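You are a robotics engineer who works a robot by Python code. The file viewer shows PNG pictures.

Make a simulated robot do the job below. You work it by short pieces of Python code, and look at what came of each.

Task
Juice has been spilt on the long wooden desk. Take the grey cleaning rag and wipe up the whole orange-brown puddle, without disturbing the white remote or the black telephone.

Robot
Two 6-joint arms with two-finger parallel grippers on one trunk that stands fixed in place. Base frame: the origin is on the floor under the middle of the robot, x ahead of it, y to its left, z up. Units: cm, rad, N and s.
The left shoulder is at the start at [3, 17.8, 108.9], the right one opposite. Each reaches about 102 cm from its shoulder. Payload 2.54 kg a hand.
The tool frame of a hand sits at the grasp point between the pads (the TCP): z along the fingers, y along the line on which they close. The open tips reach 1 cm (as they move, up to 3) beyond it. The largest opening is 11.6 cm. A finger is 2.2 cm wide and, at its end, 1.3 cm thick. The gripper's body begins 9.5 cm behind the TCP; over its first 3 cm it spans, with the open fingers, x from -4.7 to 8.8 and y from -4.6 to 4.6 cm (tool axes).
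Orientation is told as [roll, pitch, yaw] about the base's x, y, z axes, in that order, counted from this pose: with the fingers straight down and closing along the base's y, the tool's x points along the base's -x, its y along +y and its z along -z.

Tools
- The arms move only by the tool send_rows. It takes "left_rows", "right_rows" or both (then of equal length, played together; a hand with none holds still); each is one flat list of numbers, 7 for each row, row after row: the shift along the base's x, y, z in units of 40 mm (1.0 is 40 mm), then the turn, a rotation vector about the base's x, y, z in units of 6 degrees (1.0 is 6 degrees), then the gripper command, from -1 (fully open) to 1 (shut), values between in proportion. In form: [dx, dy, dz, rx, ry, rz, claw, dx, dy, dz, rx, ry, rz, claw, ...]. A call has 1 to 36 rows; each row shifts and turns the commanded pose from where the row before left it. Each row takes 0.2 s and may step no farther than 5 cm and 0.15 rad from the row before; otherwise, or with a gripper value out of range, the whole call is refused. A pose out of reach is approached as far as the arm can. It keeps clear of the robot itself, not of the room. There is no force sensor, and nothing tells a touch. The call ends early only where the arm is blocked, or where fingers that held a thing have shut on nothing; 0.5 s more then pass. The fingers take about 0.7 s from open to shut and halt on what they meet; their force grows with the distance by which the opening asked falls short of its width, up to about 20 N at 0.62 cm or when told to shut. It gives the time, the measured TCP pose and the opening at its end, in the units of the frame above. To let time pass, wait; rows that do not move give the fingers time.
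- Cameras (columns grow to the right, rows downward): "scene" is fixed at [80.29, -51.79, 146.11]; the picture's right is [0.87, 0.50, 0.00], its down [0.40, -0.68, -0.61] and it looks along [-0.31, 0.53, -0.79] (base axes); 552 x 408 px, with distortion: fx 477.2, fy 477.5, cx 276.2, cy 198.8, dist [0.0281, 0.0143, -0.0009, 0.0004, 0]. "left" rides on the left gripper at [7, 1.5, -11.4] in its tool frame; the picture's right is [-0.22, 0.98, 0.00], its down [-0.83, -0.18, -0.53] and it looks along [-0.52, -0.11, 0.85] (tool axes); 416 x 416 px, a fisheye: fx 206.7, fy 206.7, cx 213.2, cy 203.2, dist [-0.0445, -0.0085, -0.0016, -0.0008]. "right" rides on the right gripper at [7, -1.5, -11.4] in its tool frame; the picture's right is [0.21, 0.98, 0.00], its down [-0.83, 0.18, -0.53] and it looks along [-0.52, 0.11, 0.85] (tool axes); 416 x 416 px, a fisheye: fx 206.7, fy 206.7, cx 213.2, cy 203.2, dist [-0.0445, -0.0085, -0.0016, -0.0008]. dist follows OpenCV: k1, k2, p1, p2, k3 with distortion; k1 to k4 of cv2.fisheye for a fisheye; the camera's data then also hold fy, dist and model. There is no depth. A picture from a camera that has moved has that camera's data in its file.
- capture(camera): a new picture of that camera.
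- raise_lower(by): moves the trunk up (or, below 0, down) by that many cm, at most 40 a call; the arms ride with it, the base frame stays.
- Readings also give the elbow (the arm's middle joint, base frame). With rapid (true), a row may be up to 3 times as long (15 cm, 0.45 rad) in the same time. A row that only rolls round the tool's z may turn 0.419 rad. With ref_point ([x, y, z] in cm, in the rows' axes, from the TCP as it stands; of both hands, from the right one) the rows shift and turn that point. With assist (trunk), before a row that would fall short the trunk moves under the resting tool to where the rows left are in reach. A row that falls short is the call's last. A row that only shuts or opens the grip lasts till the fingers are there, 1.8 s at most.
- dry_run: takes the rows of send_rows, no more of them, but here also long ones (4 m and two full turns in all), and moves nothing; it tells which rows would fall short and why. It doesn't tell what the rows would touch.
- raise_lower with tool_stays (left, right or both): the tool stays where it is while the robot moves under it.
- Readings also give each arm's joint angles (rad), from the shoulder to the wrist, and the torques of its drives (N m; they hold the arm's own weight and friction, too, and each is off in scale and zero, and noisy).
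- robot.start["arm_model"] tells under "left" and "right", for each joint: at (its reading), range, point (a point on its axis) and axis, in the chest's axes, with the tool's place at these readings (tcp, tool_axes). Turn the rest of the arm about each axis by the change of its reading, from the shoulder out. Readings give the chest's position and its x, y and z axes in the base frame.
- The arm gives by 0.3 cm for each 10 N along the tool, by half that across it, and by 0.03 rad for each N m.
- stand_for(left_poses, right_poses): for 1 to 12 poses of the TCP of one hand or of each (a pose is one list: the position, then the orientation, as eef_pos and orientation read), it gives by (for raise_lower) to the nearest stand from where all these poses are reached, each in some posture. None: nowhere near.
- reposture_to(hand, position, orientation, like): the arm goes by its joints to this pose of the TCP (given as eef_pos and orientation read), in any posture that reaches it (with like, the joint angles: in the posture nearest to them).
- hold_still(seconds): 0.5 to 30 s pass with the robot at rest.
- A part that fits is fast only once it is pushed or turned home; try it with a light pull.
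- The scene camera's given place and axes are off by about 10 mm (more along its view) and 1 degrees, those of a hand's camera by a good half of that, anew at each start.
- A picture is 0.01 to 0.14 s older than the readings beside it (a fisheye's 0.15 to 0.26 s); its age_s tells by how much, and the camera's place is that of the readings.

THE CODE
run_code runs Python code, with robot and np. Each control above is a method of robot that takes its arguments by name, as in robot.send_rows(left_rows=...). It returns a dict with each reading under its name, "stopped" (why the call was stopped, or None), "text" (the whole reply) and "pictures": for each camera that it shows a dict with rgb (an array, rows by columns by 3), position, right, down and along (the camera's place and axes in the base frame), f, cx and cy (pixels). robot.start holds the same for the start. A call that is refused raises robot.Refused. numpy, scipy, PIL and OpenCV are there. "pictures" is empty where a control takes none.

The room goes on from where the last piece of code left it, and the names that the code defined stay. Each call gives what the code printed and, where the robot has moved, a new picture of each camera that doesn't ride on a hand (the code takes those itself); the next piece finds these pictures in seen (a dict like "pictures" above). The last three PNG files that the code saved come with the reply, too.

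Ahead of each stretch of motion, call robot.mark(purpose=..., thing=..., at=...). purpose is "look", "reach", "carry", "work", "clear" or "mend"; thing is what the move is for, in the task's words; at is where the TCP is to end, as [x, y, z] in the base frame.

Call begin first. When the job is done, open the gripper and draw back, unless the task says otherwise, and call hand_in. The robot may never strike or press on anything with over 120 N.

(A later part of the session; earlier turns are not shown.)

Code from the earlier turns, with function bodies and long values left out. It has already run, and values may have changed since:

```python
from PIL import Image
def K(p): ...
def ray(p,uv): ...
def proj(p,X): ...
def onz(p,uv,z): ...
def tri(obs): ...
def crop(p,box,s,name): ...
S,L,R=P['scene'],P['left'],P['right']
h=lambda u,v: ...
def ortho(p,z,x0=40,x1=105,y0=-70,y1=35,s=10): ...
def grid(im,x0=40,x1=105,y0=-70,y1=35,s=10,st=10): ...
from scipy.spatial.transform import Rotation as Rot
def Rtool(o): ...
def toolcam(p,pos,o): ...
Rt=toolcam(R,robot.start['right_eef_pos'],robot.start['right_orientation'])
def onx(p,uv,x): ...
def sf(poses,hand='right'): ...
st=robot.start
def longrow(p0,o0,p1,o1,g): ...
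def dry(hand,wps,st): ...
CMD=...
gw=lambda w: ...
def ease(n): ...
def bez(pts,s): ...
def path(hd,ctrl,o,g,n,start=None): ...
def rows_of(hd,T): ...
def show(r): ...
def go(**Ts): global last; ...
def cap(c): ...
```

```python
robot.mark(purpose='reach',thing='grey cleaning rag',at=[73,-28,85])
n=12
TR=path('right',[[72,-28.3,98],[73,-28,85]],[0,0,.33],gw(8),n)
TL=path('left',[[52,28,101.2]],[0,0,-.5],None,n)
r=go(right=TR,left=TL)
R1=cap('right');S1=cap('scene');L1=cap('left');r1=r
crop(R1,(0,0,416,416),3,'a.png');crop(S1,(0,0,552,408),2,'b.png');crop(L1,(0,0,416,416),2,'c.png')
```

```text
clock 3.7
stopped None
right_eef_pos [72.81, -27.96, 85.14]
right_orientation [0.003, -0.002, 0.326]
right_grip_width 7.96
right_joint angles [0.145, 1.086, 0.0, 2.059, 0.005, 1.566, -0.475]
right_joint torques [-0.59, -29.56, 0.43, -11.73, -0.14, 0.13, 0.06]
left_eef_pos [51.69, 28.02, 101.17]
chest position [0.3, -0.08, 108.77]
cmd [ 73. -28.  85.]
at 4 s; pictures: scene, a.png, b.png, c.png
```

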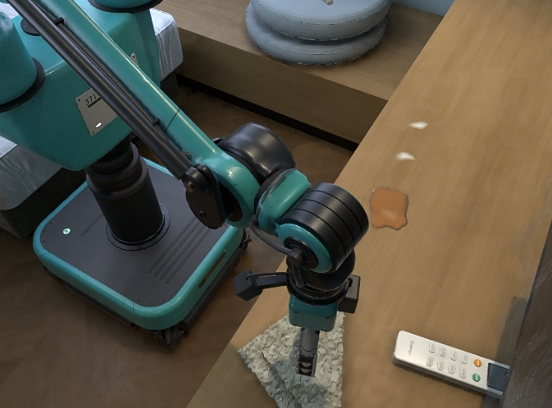

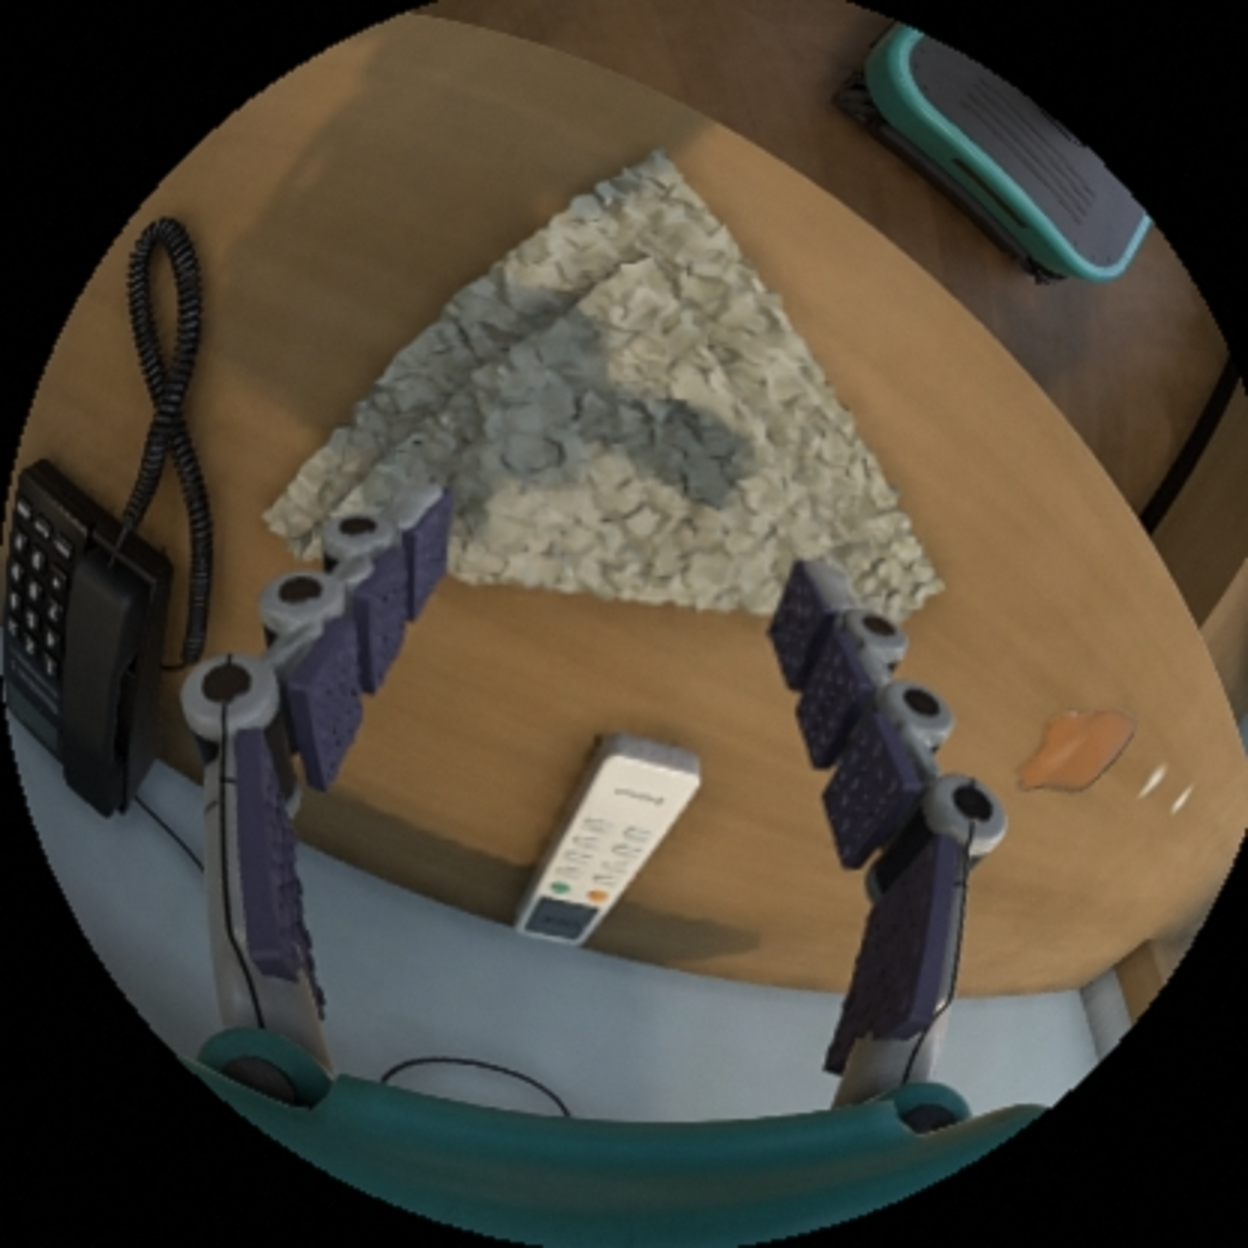

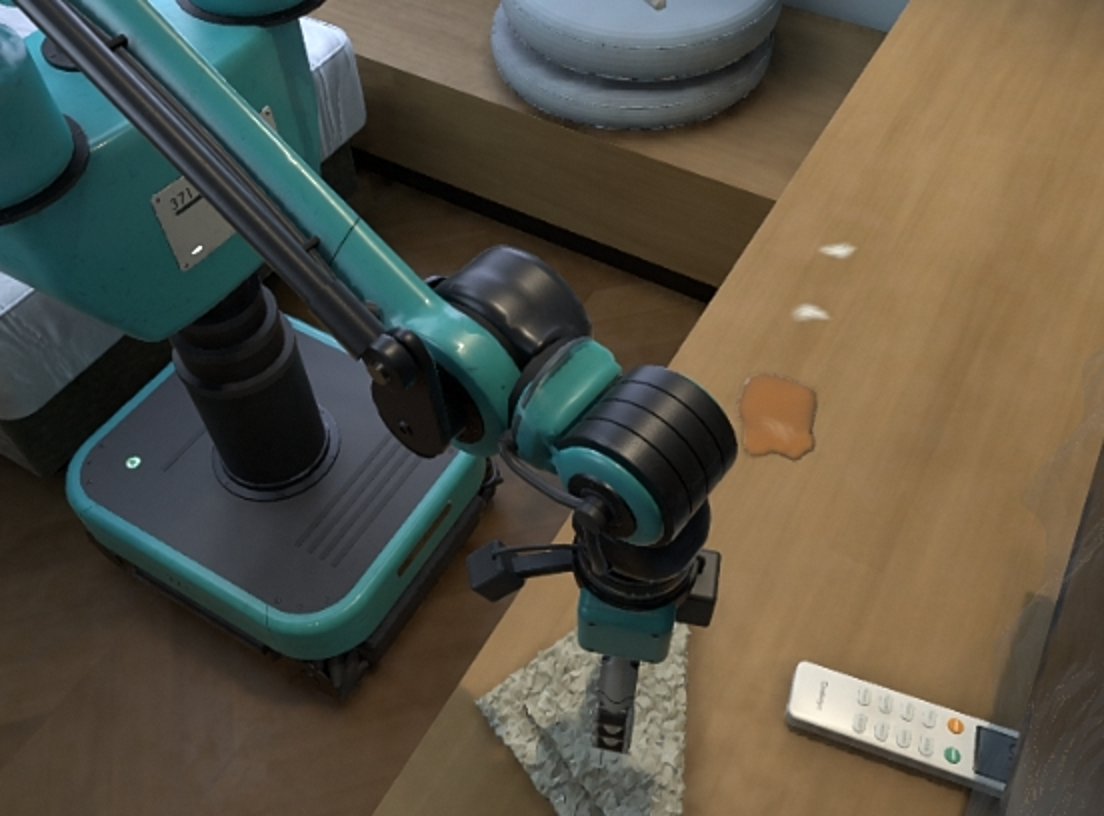

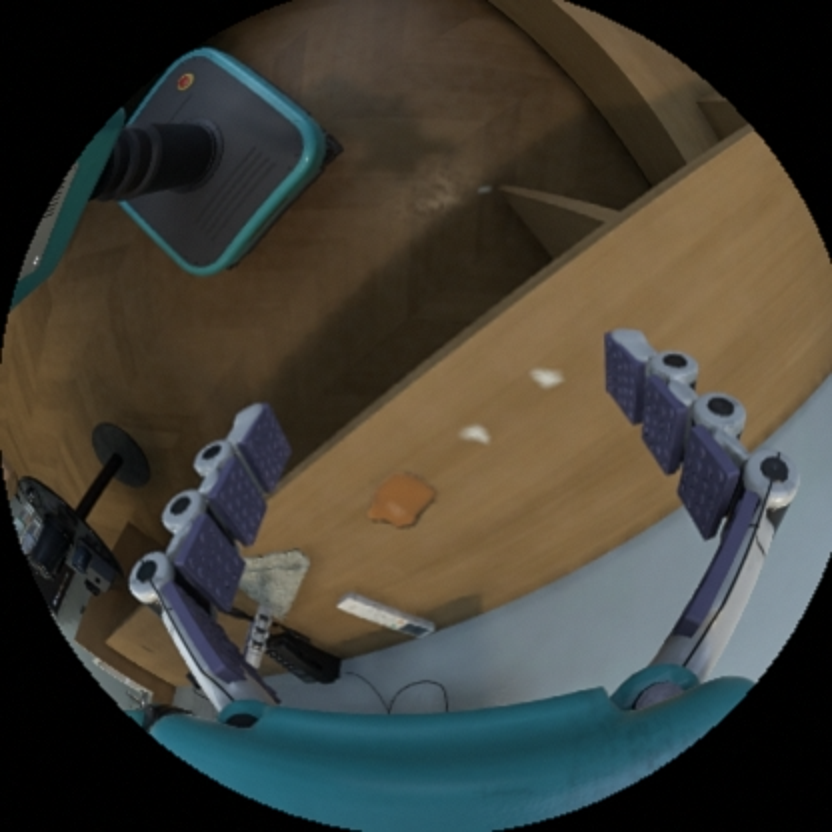

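```python
from scipy.optimize import least_squares
h3=lambda u,v:((u+.5)/3-.5,(v+.5)/3-.5)
def hc(u,v,box,s): return ((u+.5)/s-.5+box[0],(v+.5)/s-.5+box[1])
def adj(p,e):
    A=np.stack([p['right'],p['down'],p['along']],1); q=dict(p)
    q['position']=p['position']+A@e[:3]; B=A@Rot.from_rotvec(e[3:]).as_matrix()
    q['right'],q['down'],q['along']=B.T; return q
cams={'S':(S,0),'L':(L,1),'L1':(L1,1),'R':(R,2),'R1':(R1,2)}
F={
'spot1':(1,{'S':hc(328,340,(350,100),6),'L':h(521,384),'R':h(709,478),'R1':h3(1154,779),'L1':h(476,434)}),
'spot2':(1,{'S':hc(415,151,(350,100),6),'R':h(742,478),'R1':h3(1182,798),'L1':h(546,378)}),
'pudtip':(1,{'S':hc(150,765,(350,100),6),'L':h(354,430),'R1':h3(1020,785),'L1':h(369,516)}),
'ragA':(0,{'S':hc(107,545,(220,260),6),'L':h(126,419),'R':hc(408,124,(150,170),8),'R1':h3(661,150)}),
'ragB':(0,{'S':hc(672,115,(220,260),6),'R':hc(948,452,(150,170),8),'R1':h3(944,587)}),
'ragC':(0,{'R':hc(90,586,(150,170),8),'R1':h3(263,518)}),
'ragTop':(0,{'S':hc(252,553,(220,260),6),'R':hc(440,256,(150,170),8),'R1':h3(648,259)}),
'orange':(0,{'S':h(955,726),'L':h(301,560),'R':h(465,572),'R1':h3(597,896)}),
'green':(0,{'S':h(952,755),'R':h(449,572),'R1':h3(560,887)}),
}
names=list(F)
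X0=np.array([tri([(cams[c][0],uv) for c,uv in F[n][1].items()])[0] for n in names])
Lt=toolcam(L,st['left_eef_pos'],st['left_orientation'])
edge={'S':[h(373,815),h(560,527),h(740,252),h(905,8)],'R1':[h3(450,18),h3(710,120),h3(1000,340),h3(1150,535)],
      'R':[h(300,327),h(500,366),h(700,412)],'L':[h(200,383),h(400,323),h(600,283)],'L1':[h(400,388),h(600,236)]}
def res(v):
    E=v[:18].reshape(3,6); zd,t0,t8,ex,ek,hw=v[18:24]; X=v[24:].reshape(-1,3); o=[]
    o+=list(E[0,:3]/np.array([.7,.7,1.2]))+list(E[0,3:]/.012)
    for k in (1,2): o+=list(E[k,:3]/.4)+list(E[k,3:]/.007)
    C={c:adj(p,E[k]) for c,(p,k) in cams.items()}
    for n,x in zip(names,X):
        for c,uv in F[n][1].items(): o+=list((proj(C[c],x)[0]-uv)/.7)
        if F[n][0]: o.append((x[2]-zd)/.05)
    q=adj(Rt,E[2])
    for pt,uv in [((hw,-5.8,t0),hc(591,86,(0,150),5)),((-hw,-5.8,t0),hc(593,237,(0,150),5)),((hw,5.8,t0),hc(172,108,(260,180),5)),((-hw,5.8,t0),hc(110,232,(260,180),5)),
                  ((hw,-3.98,t8),h3(449,489)),((-hw,-3.98,t8),h3(446,568)),((hw,3.98,t8),h3(798,560)),((-hw,3.98,t8),h3(767,632))]:
        o+=list((proj(q,pt)[0]-uv)/1.)
    q=adj(Lt,E[1])
    for pt,uv in [((hw,-5.8,t0),h(268,403)),((-hw,-5.8,t0),h(291,451)),((hw,5.8,t0),h(605,333)),((-hw,5.8,t0),h(605,391))]:
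        o+=list((proj(q,pt)[0]-uv)/1.)
    o.append((t0-1)/.3);o.append((hw-1.1)/.05)
    for c,l in edge.items():
        for pt in onz(C[c],l,zd): o.append((pt[0]-ex-ek*pt[1])/.4)
    return np.array(o)
v0=np.r_[np.zeros(18),75.5,1,2.3,60.5,0,1.1,X0.ravel()]
sol=least_squares(res,v0,loss='soft_l1')
v=sol.x;E=v[:18].reshape(3,6);print(E.round(3),v[18:24].round(2),sol.cost)
sd=np.sqrt(np.diag(np.linalg.inv(sol.jac.T@sol.jac)));print(sd[18:24].round(2))
for n,x,s_ in zip(names,v[24:].reshape(-1,3),sd[24:].reshape(-1,3)): print(n,x.round(2),s_.round(2))
print(np.round(res(v),1))
zd=v[18]
kw=dict(x0=55,x1=90,y0=-50,y1=-10,s=25)
Image.fromarray(grid(ortho(adj(R1,E[2]),zd+.8,**kw),st=5,**kw)).save('a.png')
```

```text
[[ 0.41   0.351 -0.482  0.003  0.003 -0.003]
 [-0.215  0.05   0.262 -0.006 -0.005  0.008]
 [ 0.462  0.017  0.836 -0.005  0.006 -0.003]] [75.52  0.33  1.76 60.91 -0.    1.09] 68.88334858133923
[0.44 0.36 0.37 0.15 0.   0.02]
spot1 [70.43 18.35 75.53] [0.17 0.19 0.45]
spot2 [69.73 28.49 75.52] [0.19 0.21 0.45]
pudtip [72.28 -0.68 75.52] [0.19 0.18 0.45]
ragA [ 63.13 -32.32  76.23] [0.1  0.08 0.47]
ragB [ 70.05 -14.62  76.56] [0.1  0.2  0.46]
ragC [ 81.67 -39.45  76.05] [0.5  0.28 0.75]
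ragTop [ 66.5  -30.73  76.63] [0.09 0.08 0.47]
orange [ 94.08 -16.85  77.65] [0.22 0.16 0.46]
green [ 94.46 -19.02  77.67] [0.24 0.17 0.47]
[  0.6   0.5  -0.4   0.2   0.3  -0.2  -0.5   0.1   0.7  -0.8  -0.7   1.1
   1.2   0.    2.1  -0.7   0.9  -0.4   0.3  -0.1   0.7  -0.3  -0.5  -0.7
  -1.4   0.   -0.8  -0.    0.2  -0.4   0.    0.2   0.4  -1.4   0.3  -0.1
  -0.4   0.1   2.2   0.2  -0.5   0.3  12.6 -30.5   0.5   0.9  -0.1  -0.3
   0.2  -0.7  -1.3   0.7   0.8  -0.1   0.2  -0.2  -0.2   0.2  -0.1  -0.3
   0.1   0.3  -0.3  -0.2   0.1   0.7  -0.1   0.9  -0.   -0.4  -0.6  -0.2
   0.    0.5   6.2  -0.5   0.2   0.2  -0.5  -0.2   0.3   0.8   0.2  -0.
   0.1  -0.2   0.   -0.3  -0.8  -0.    0.1   0.2   0.3   1.2  -0.1  -0.1
   1.5  -0.4  -0.8   0.1   0.3   0.1  -0.3   0.3  -0.4  -0.4   0.9  -0.1
   0.   -2.2  -0.3   0.6   0.3  -0.1   0.9   0.2   0.5   0.   -0.2  -1.
  -0.9  -2.4   2.8   0.9  -0.1  -0.7  -0.5]
at 4 s; pictures: a.png
```

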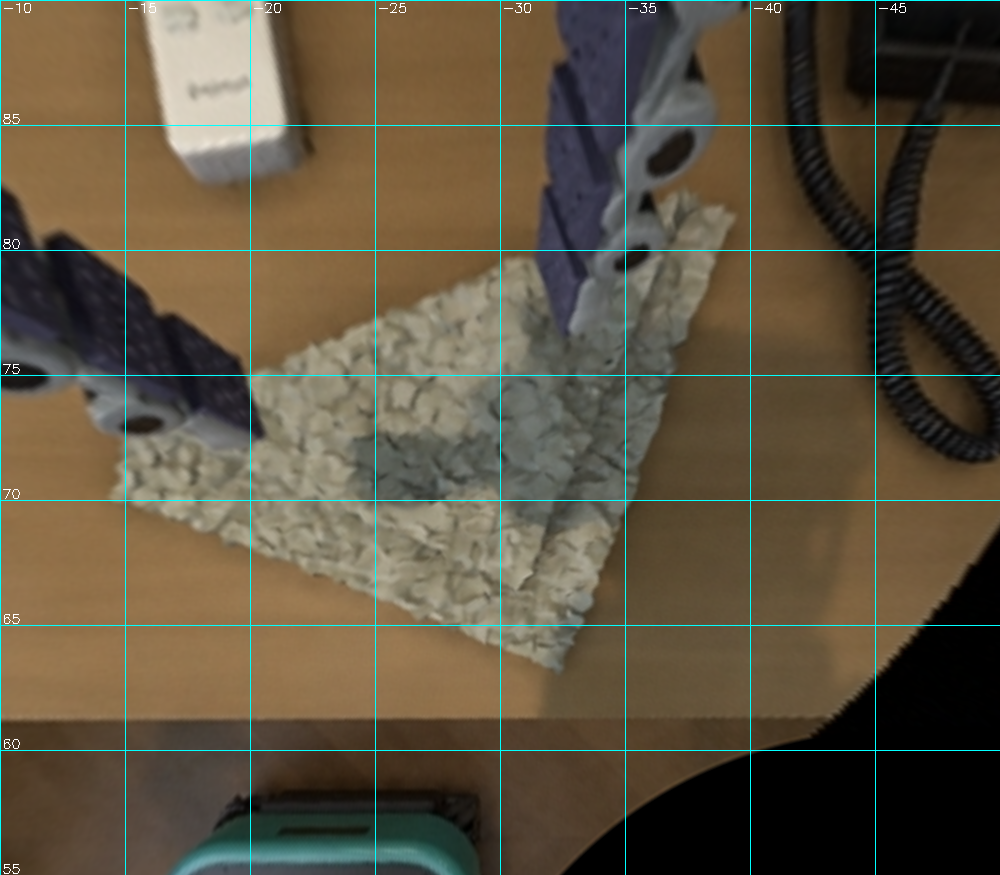

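```python
robot.mark(purpose='reach',thing='grey cleaning rag',at=[73.3,-27.7,77.7])
r=go(right=path('right',[[73.3,-27.7,79],[73.3,-27.7,77.7]],None,None,7))
R2=cap('right');S2=cap('scene');r2=r
crop(R2,(0,0,416,416),3,'a.png');crop(S2,(220,260,380,408),6,'b.png')
```

```text
clock 5.3
stopped None
right_eef_pos [73.02, -27.46, 78.02]
right_orientation [0.003, -0.002, 0.326]
right_grip_width 7.99
right_joint angles [0.141, 1.22, 0.0, 2.159, 0.005, 1.567, -0.469]
right_joint torques [-0.76, -27.83, 0.66, -10.25, -0.06, -0.12, 0.11]
left_eef_pos [51.64, 28.03, 101.21]
chest position [0.29, 0.06, 108.68]
cmd [ 73.3 -27.7  77.7]
at 5 s; pictures: scene, a.png, b.png
```

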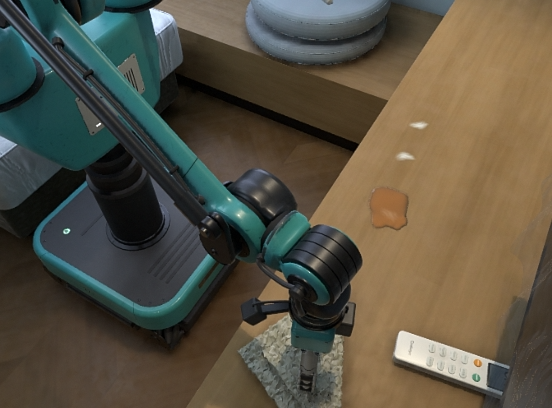

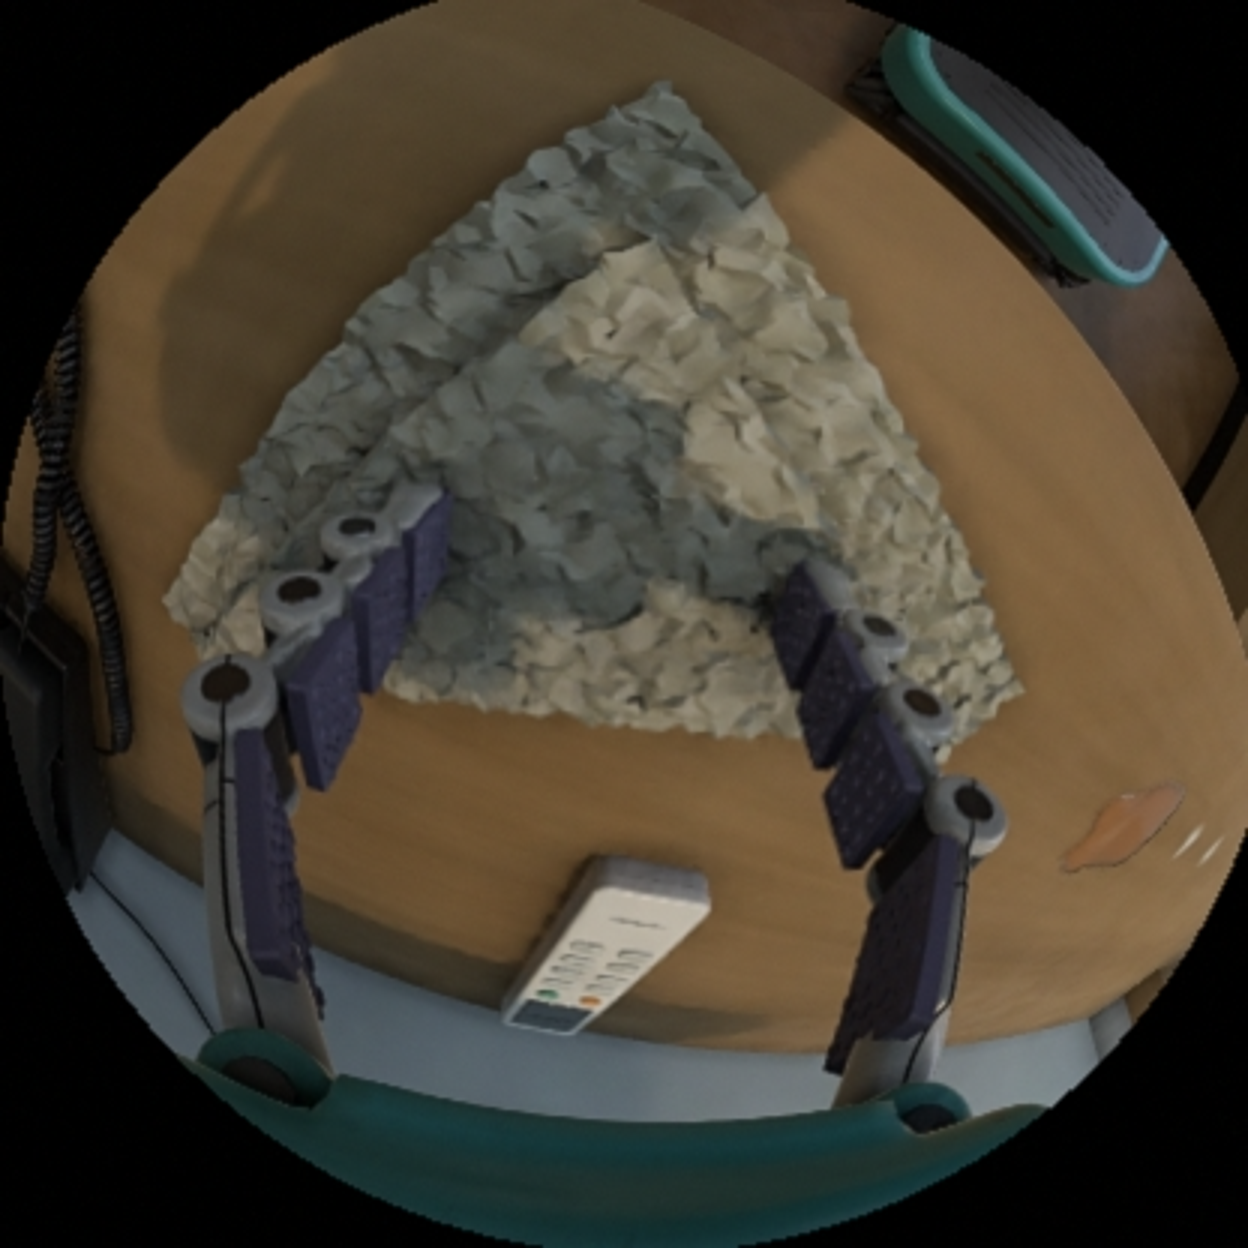

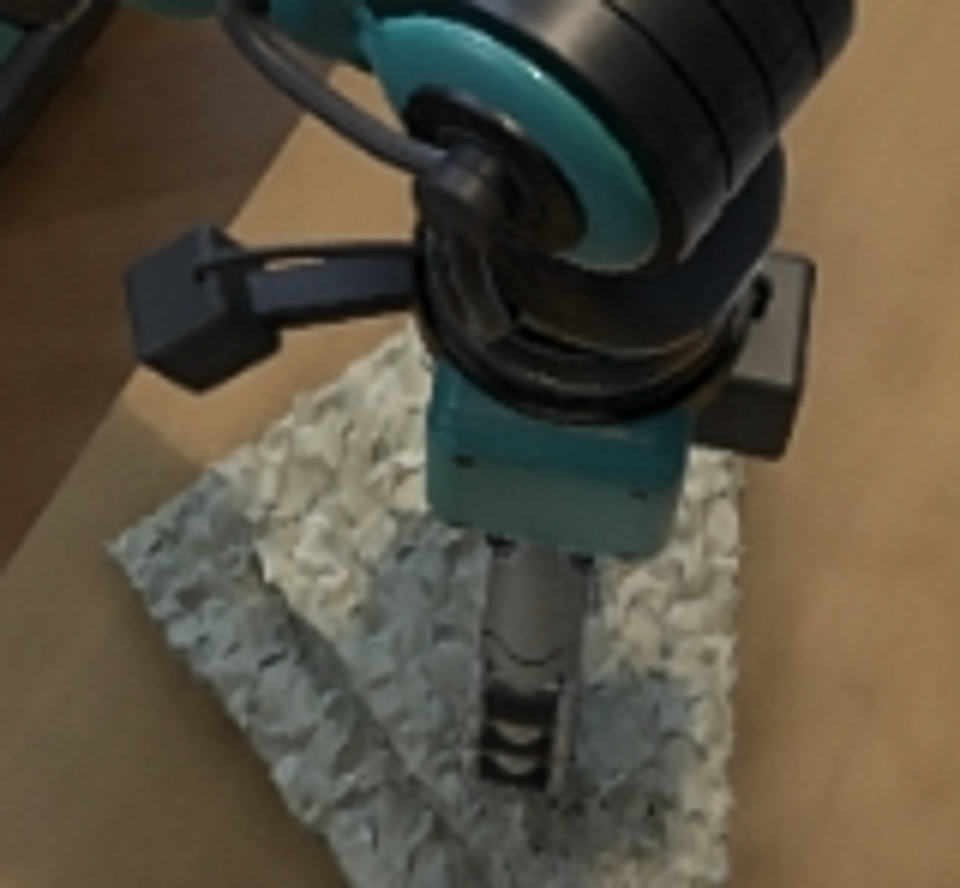

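```python
robot.mark(purpose='reach',thing='grey cleaning rag',at=[73.3,-27.7,77.8])
c=CMD['right']
T=[dict(p=c['p']+[0,0,dz],r=c['r'],g=gw(w)) for dz,w in [(-.1,7),(-.1,5.5),(0,4),(.05,2.5),(.1,1),(.1,0),(.1,0),(.1,0)]]
r=go(right=T)
R3=cap('right');S3=cap('scene');r3=r
crop(R3,(0,0,416,416),3,'a.png');crop(S3,(220,260,380,408),6,'b.png')
```

```text
clock 9.0
stopped None
right_eef_pos [73.08, -27.58, 78.49]
right_orientation [0.001, -0.005, 0.325]
right_grip_width 1.0
right_joint angles [0.141, 1.213, 0.0, 2.155, 0.003, 1.564, -0.468]
right_joint torques [0.07, -27.09, 0.52, -7.72, -0.28, 0.23, 0.07]
left_eef_pos [51.66, 28.05, 101.2]
chest position [0.27, 0.09, 108.67]
cmd [ 73.3 -27.7  77.8]
at 9 s; pictures: scene, a.png, b.png
```

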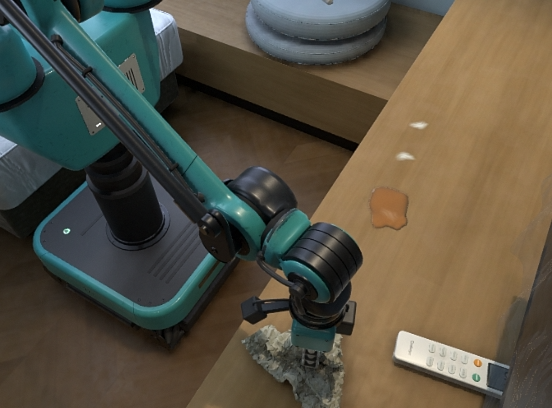

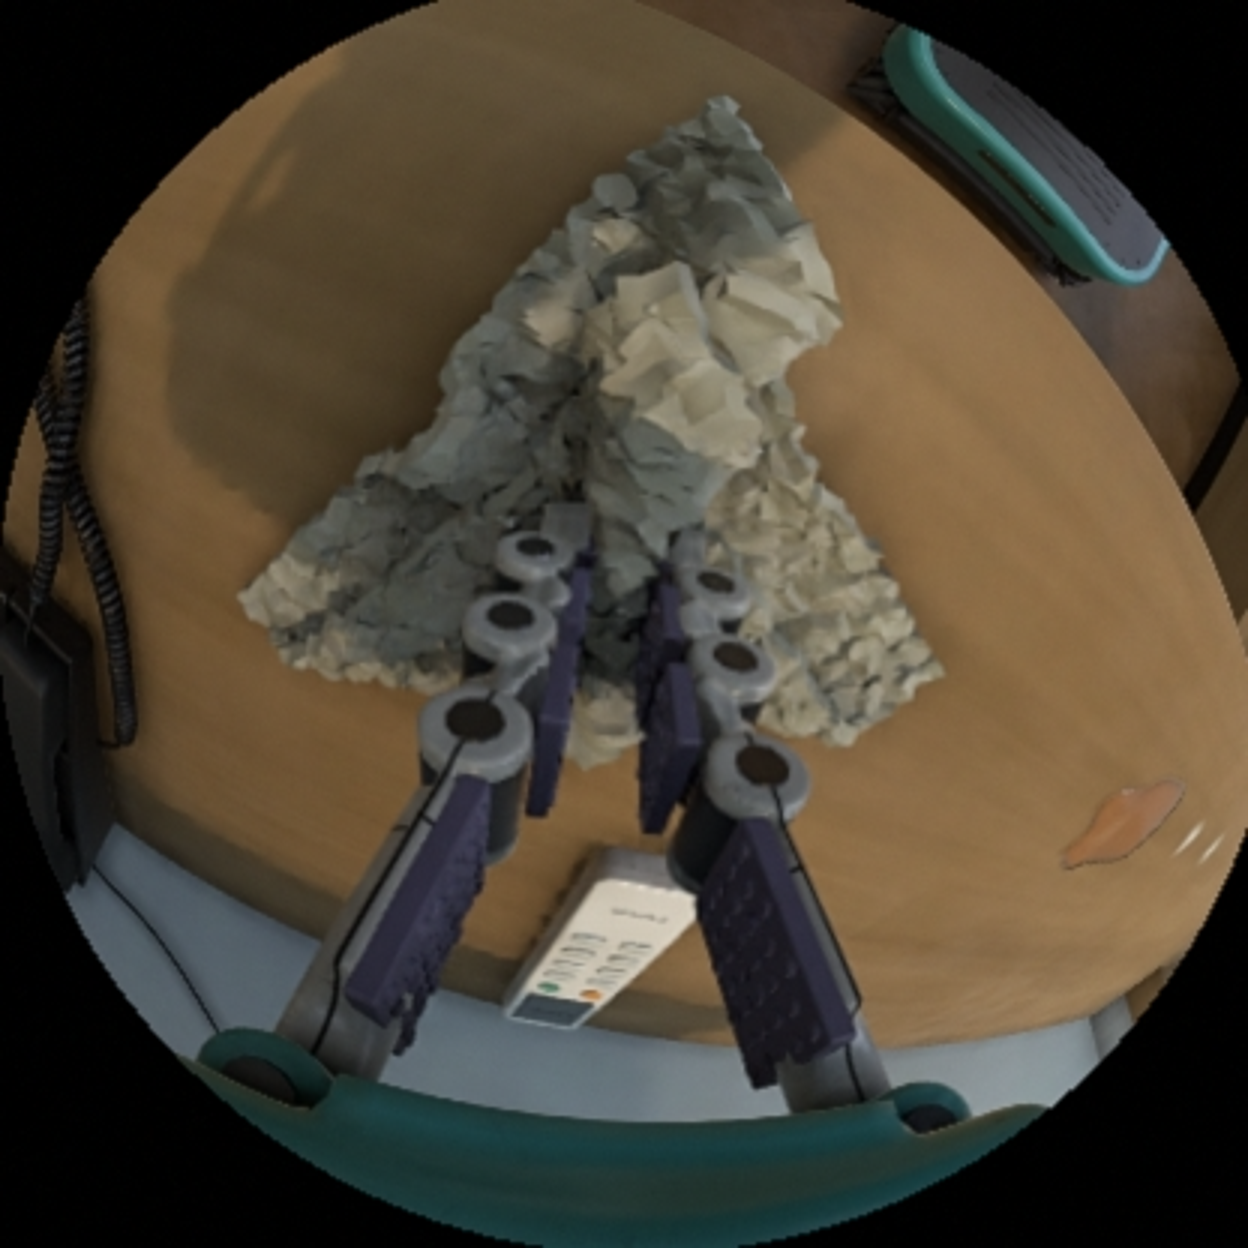

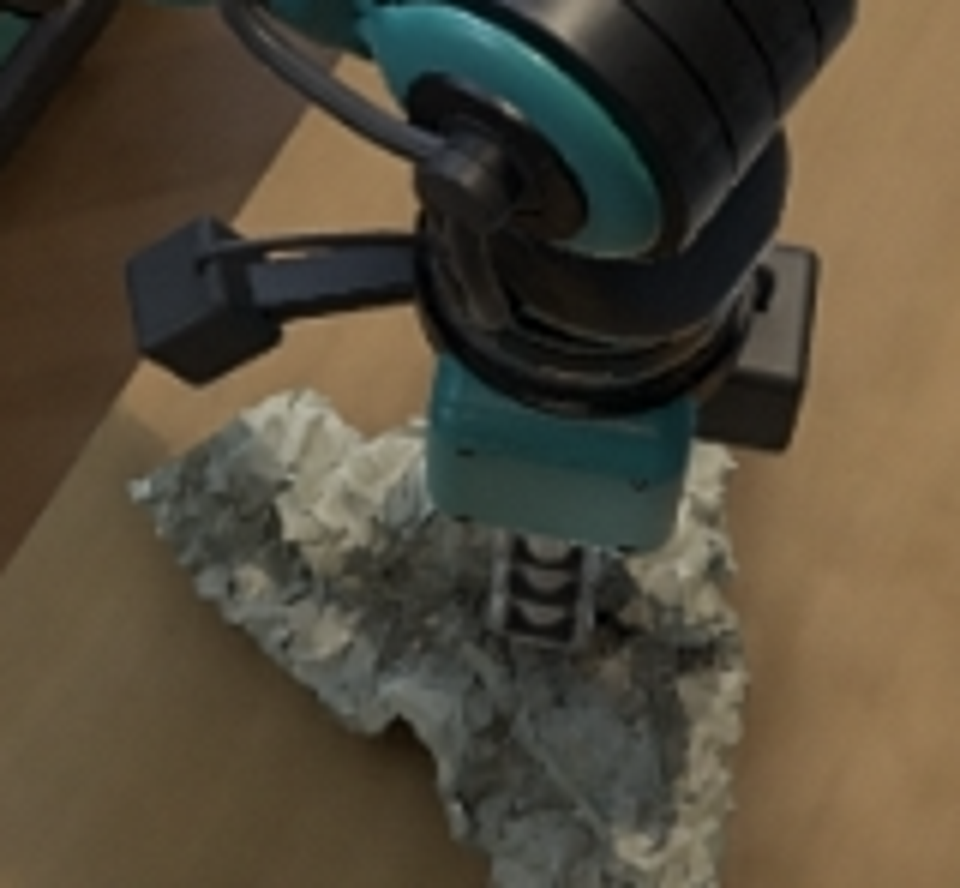

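```python
robot.mark(purpose='carry',thing='grey cleaning rag',at=[72,-12,86])
r=go(right=path('right',[[73,-27.7,88],[72,-22,89],[72,-12,86]],[0,-.12,.33],None,11))
def looks(sbox=(230,130,490,390)):
    global Rn,Sn,Ln
    Rn=cap('right');Sn=cap('scene');Ln=cap('left')
    crop(Rn,(0,0,416,416),2,'a.png');crop(Sn,sbox,4,'b.png');crop(Ln,(120,170,300,330),5,'c.png')
looks()
```

```text
clock 11.8
stopped None
right_eef_pos [71.62, -11.91, 86.36]
right_orientation [0.001, -0.119, 0.33]
right_grip_width 0.93
right_joint angles [-0.075, 0.949, 0.0, 2.173, 0.03, 1.45, -0.255]
right_joint torques [-0.43, -27.31, 0.69, -11.16, 0.01, -0.08, 0.0]
left_eef_pos [51.72, 28.07, 101.19]
chest position [0.38, -0.05, 108.69]
cmd [ 72. -12.  86.]
at 12 s; pictures: scene, a.png, b.png, c.png
```

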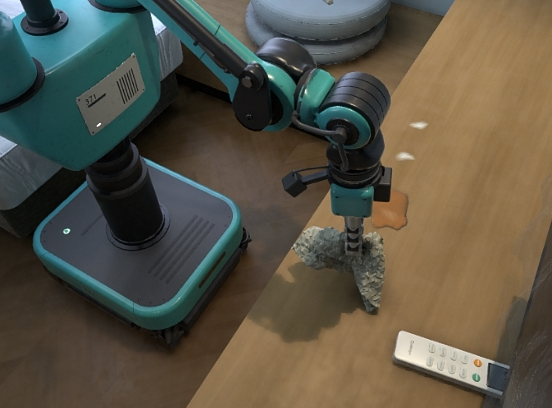

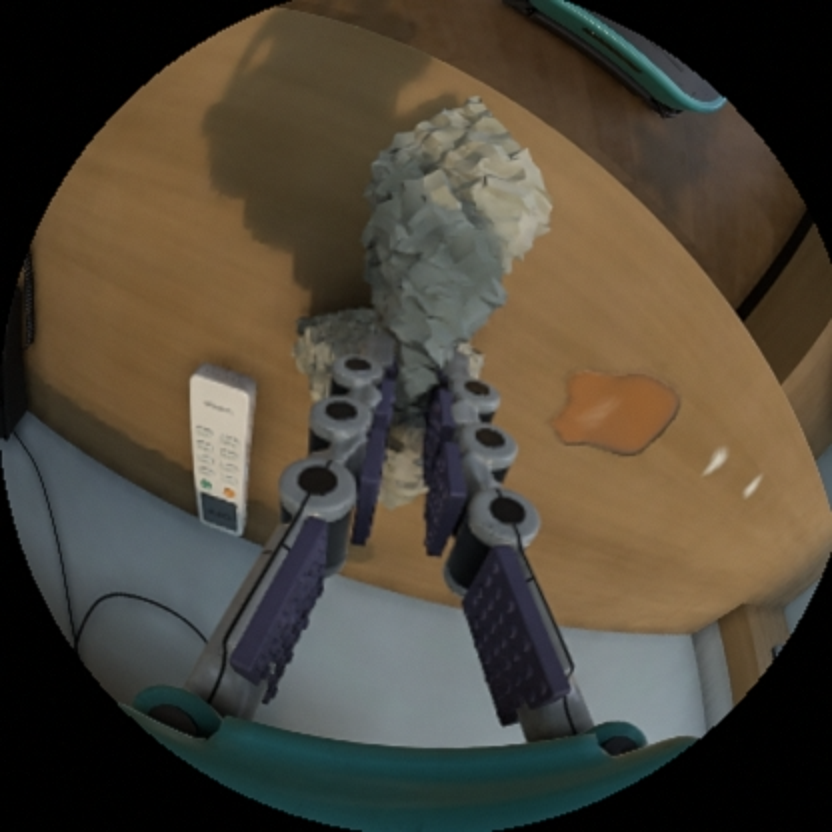

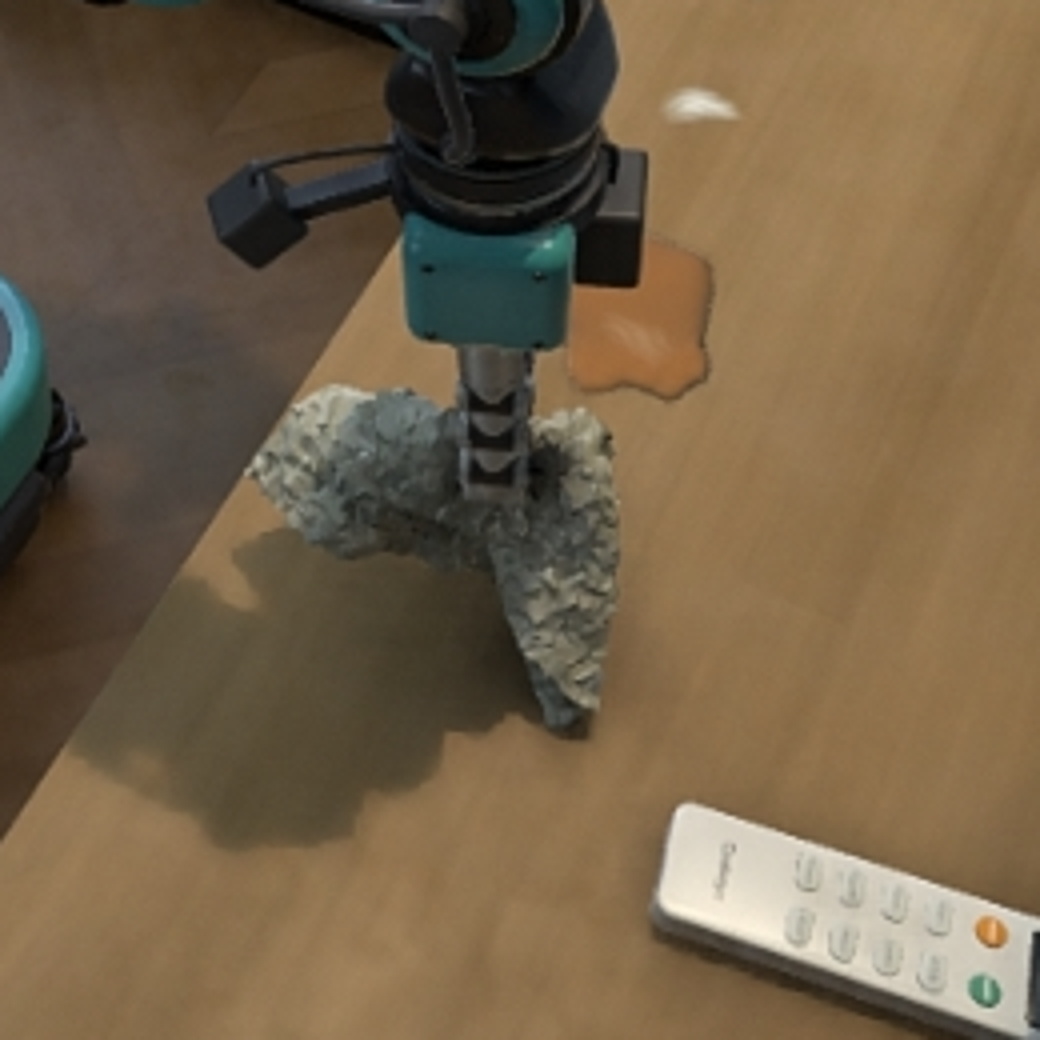

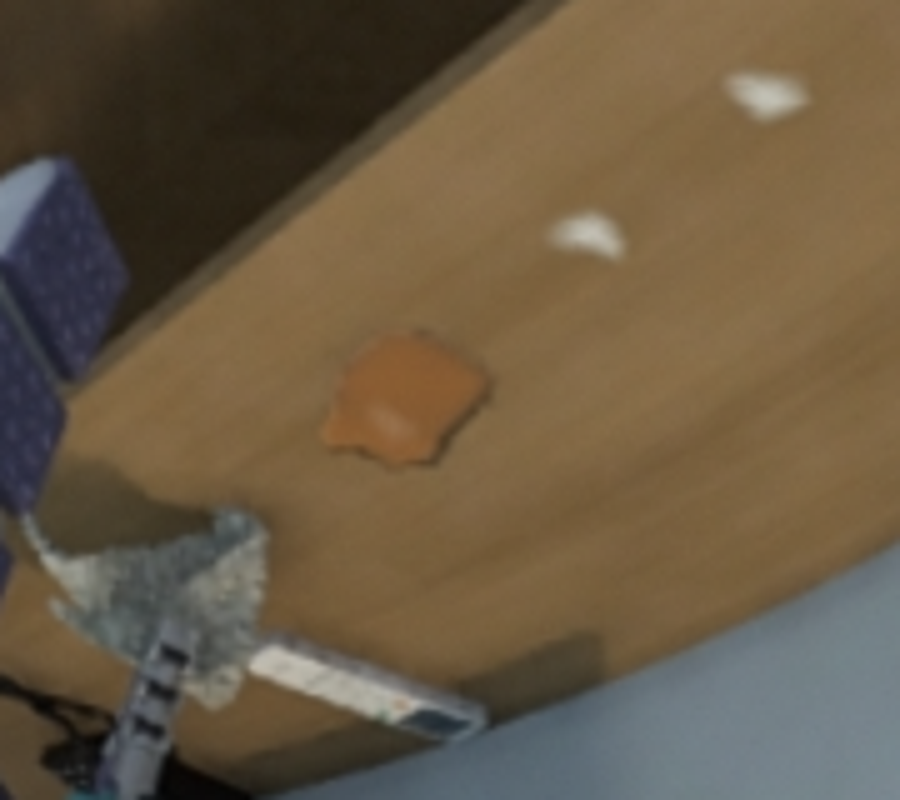

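```python
robot.mark(purpose='carry',thing='grey cleaning rag',at=[73.5,-4,78.6])
r=go(right=path('right',[[73,-7,82],[73.5,-4,78.6]],[0,-.15,.33],None,8))
looks()
```

```text
clock 13.8
stopped None
right_eef_pos [73.03, -4.02, 79.06]
right_orientation [-0.008, -0.153, 0.327]
right_grip_width 0.93
right_joint angles [-0.19, 1.131, 0.0, 2.248, 0.012, 1.414, -0.136]
right_joint torques [-1.98, -26.94, 0.45, -9.44, 0.31, -0.09, 0.09]
left_eef_pos [51.78, 28.05, 101.25]
chest position [0.4, 0.04, 108.81]
cmd [73.5 -4.  78.6]
at 14 s; pictures: scene, a.png, b.png, c.png
```

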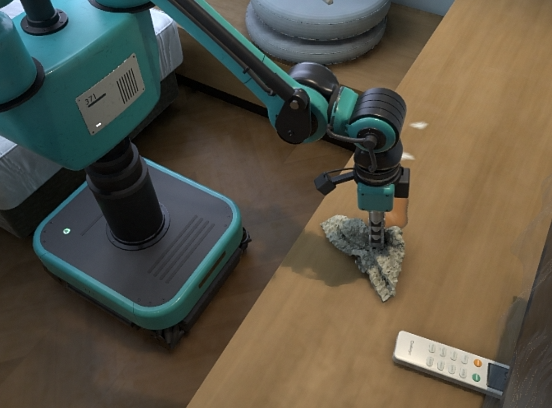

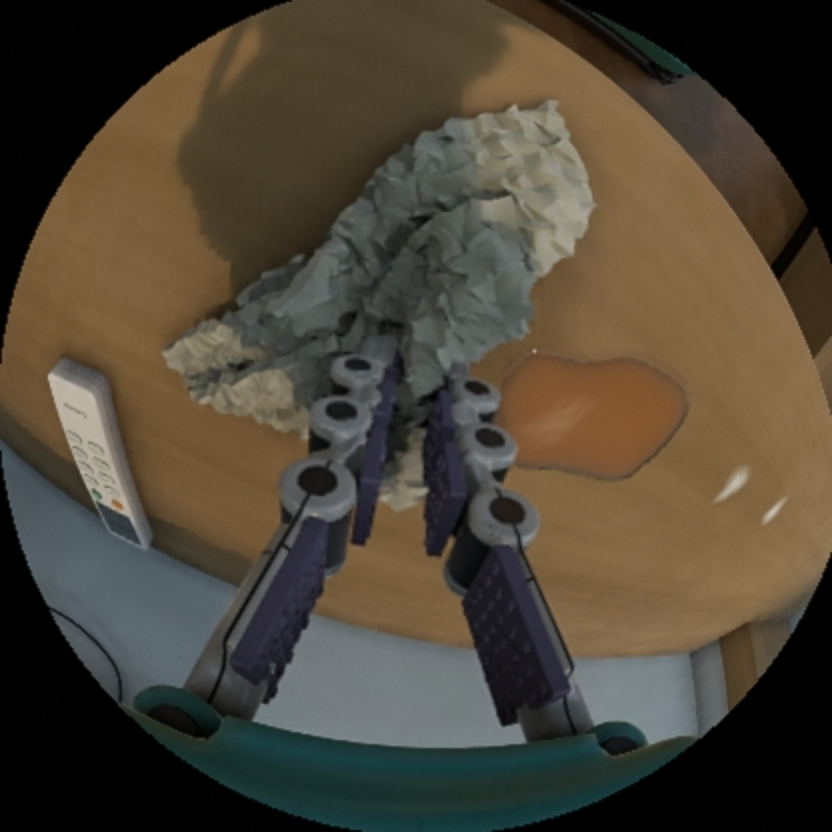

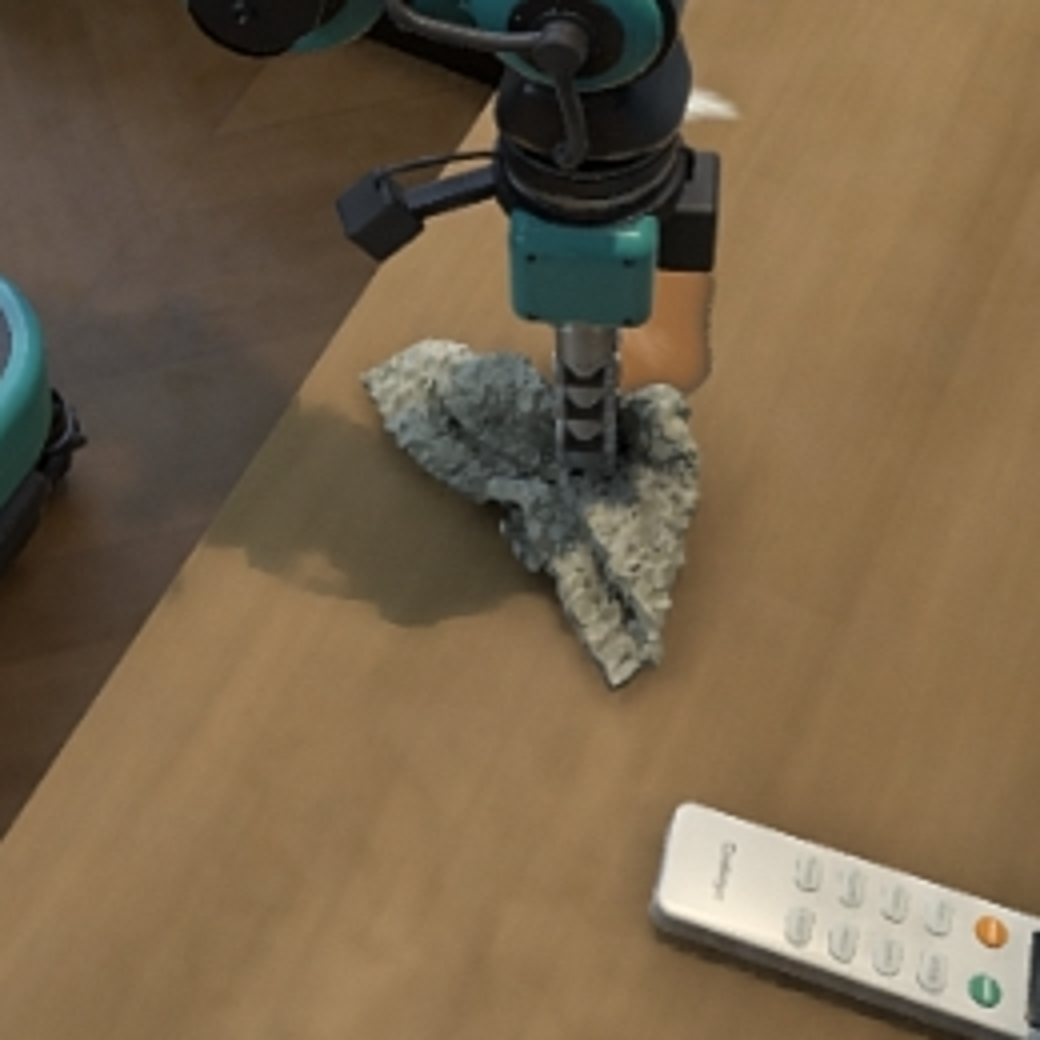

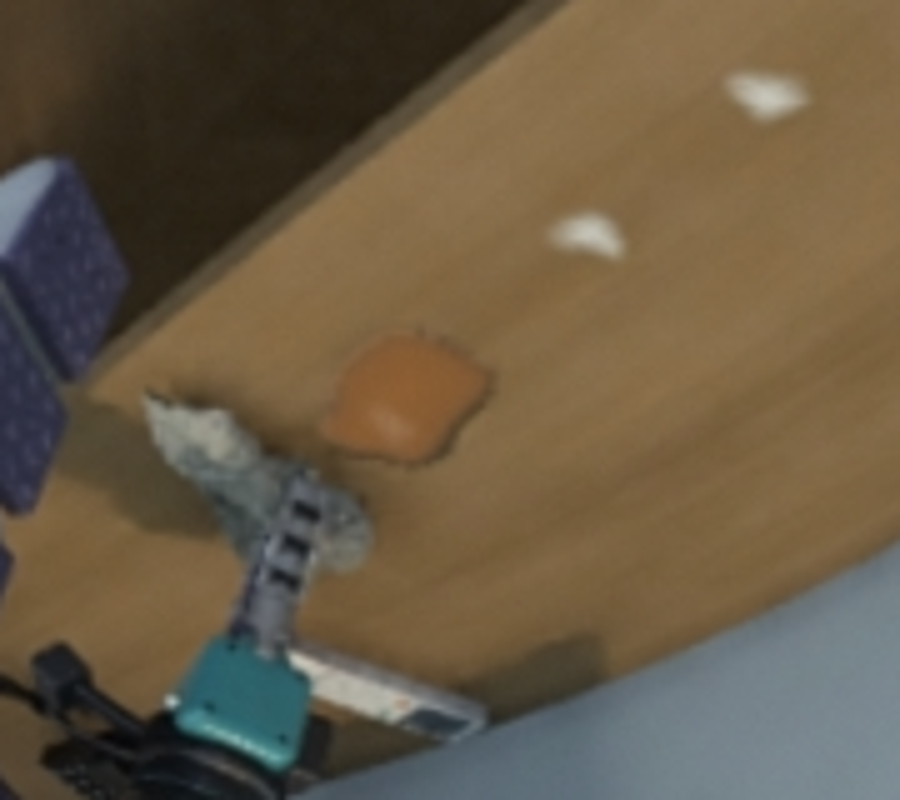

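```python
def poly(pts,speed,hd='right',o=None,ramp=2):
    # even-paced path through waypoints, corners rounded
    c=CMD[hd]; Q=np.array([c['p']]+list(pts),float)
    s=np.r_[0,np.cumsum(np.linalg.norm(np.diff(Q,axis=0),axis=1))]
    n=int(np.ceil(s[-1]/(speed*.2)))+ramp
    w=np.ones(n)
    for i in range(ramp): w[i]=w[-1-i]=(i+1)/(ramp+1)
    u=np.cumsum(w)/w.sum()
    rv=(Rot.from_euler('xyz',o)*c['r'].inv()).as_rotvec() if o is not None else np.zeros(3)
    return [dict(p=np.array([np.interp(a*s[-1],s,Q[:,k]) for k in range(3)]),r=Rot.from_rotvec(rv*a)*c['r'],g=c['g']) for a in u]
T=poly([[73.2,-2,78.5],[72.3,13,78.5]],5)
print(robot.dry_run(right_rows=rows_of('right',T))['text'],len(T))
robot.mark(purpose='work',thing='orange-brown puddle',at=[72.3,13,78.5])
r=go(right=T)
looks((280,90,500,310))
```

```text
every row is in reach 20
clock 18.1
stopped None
right_eef_pos [71.9, 12.94, 78.85]
right_orientation [-0.01, -0.154, 0.332]
right_grip_width 0.93
right_joint angles [-0.428, 1.244, 0.0, 2.112, -0.026, 1.417, 0.099]
right_joint torques [-3.95, -27.85, 0.41, -9.44, 1.2, -0.26, 0.06]
left_eef_pos [51.79, 28.07, 101.23]
chest position [0.39, 0.06, 108.8]
cmd [72.3 13.  78.5]
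at 18 s; pictures: scene, a.png, b.png, c.png
```

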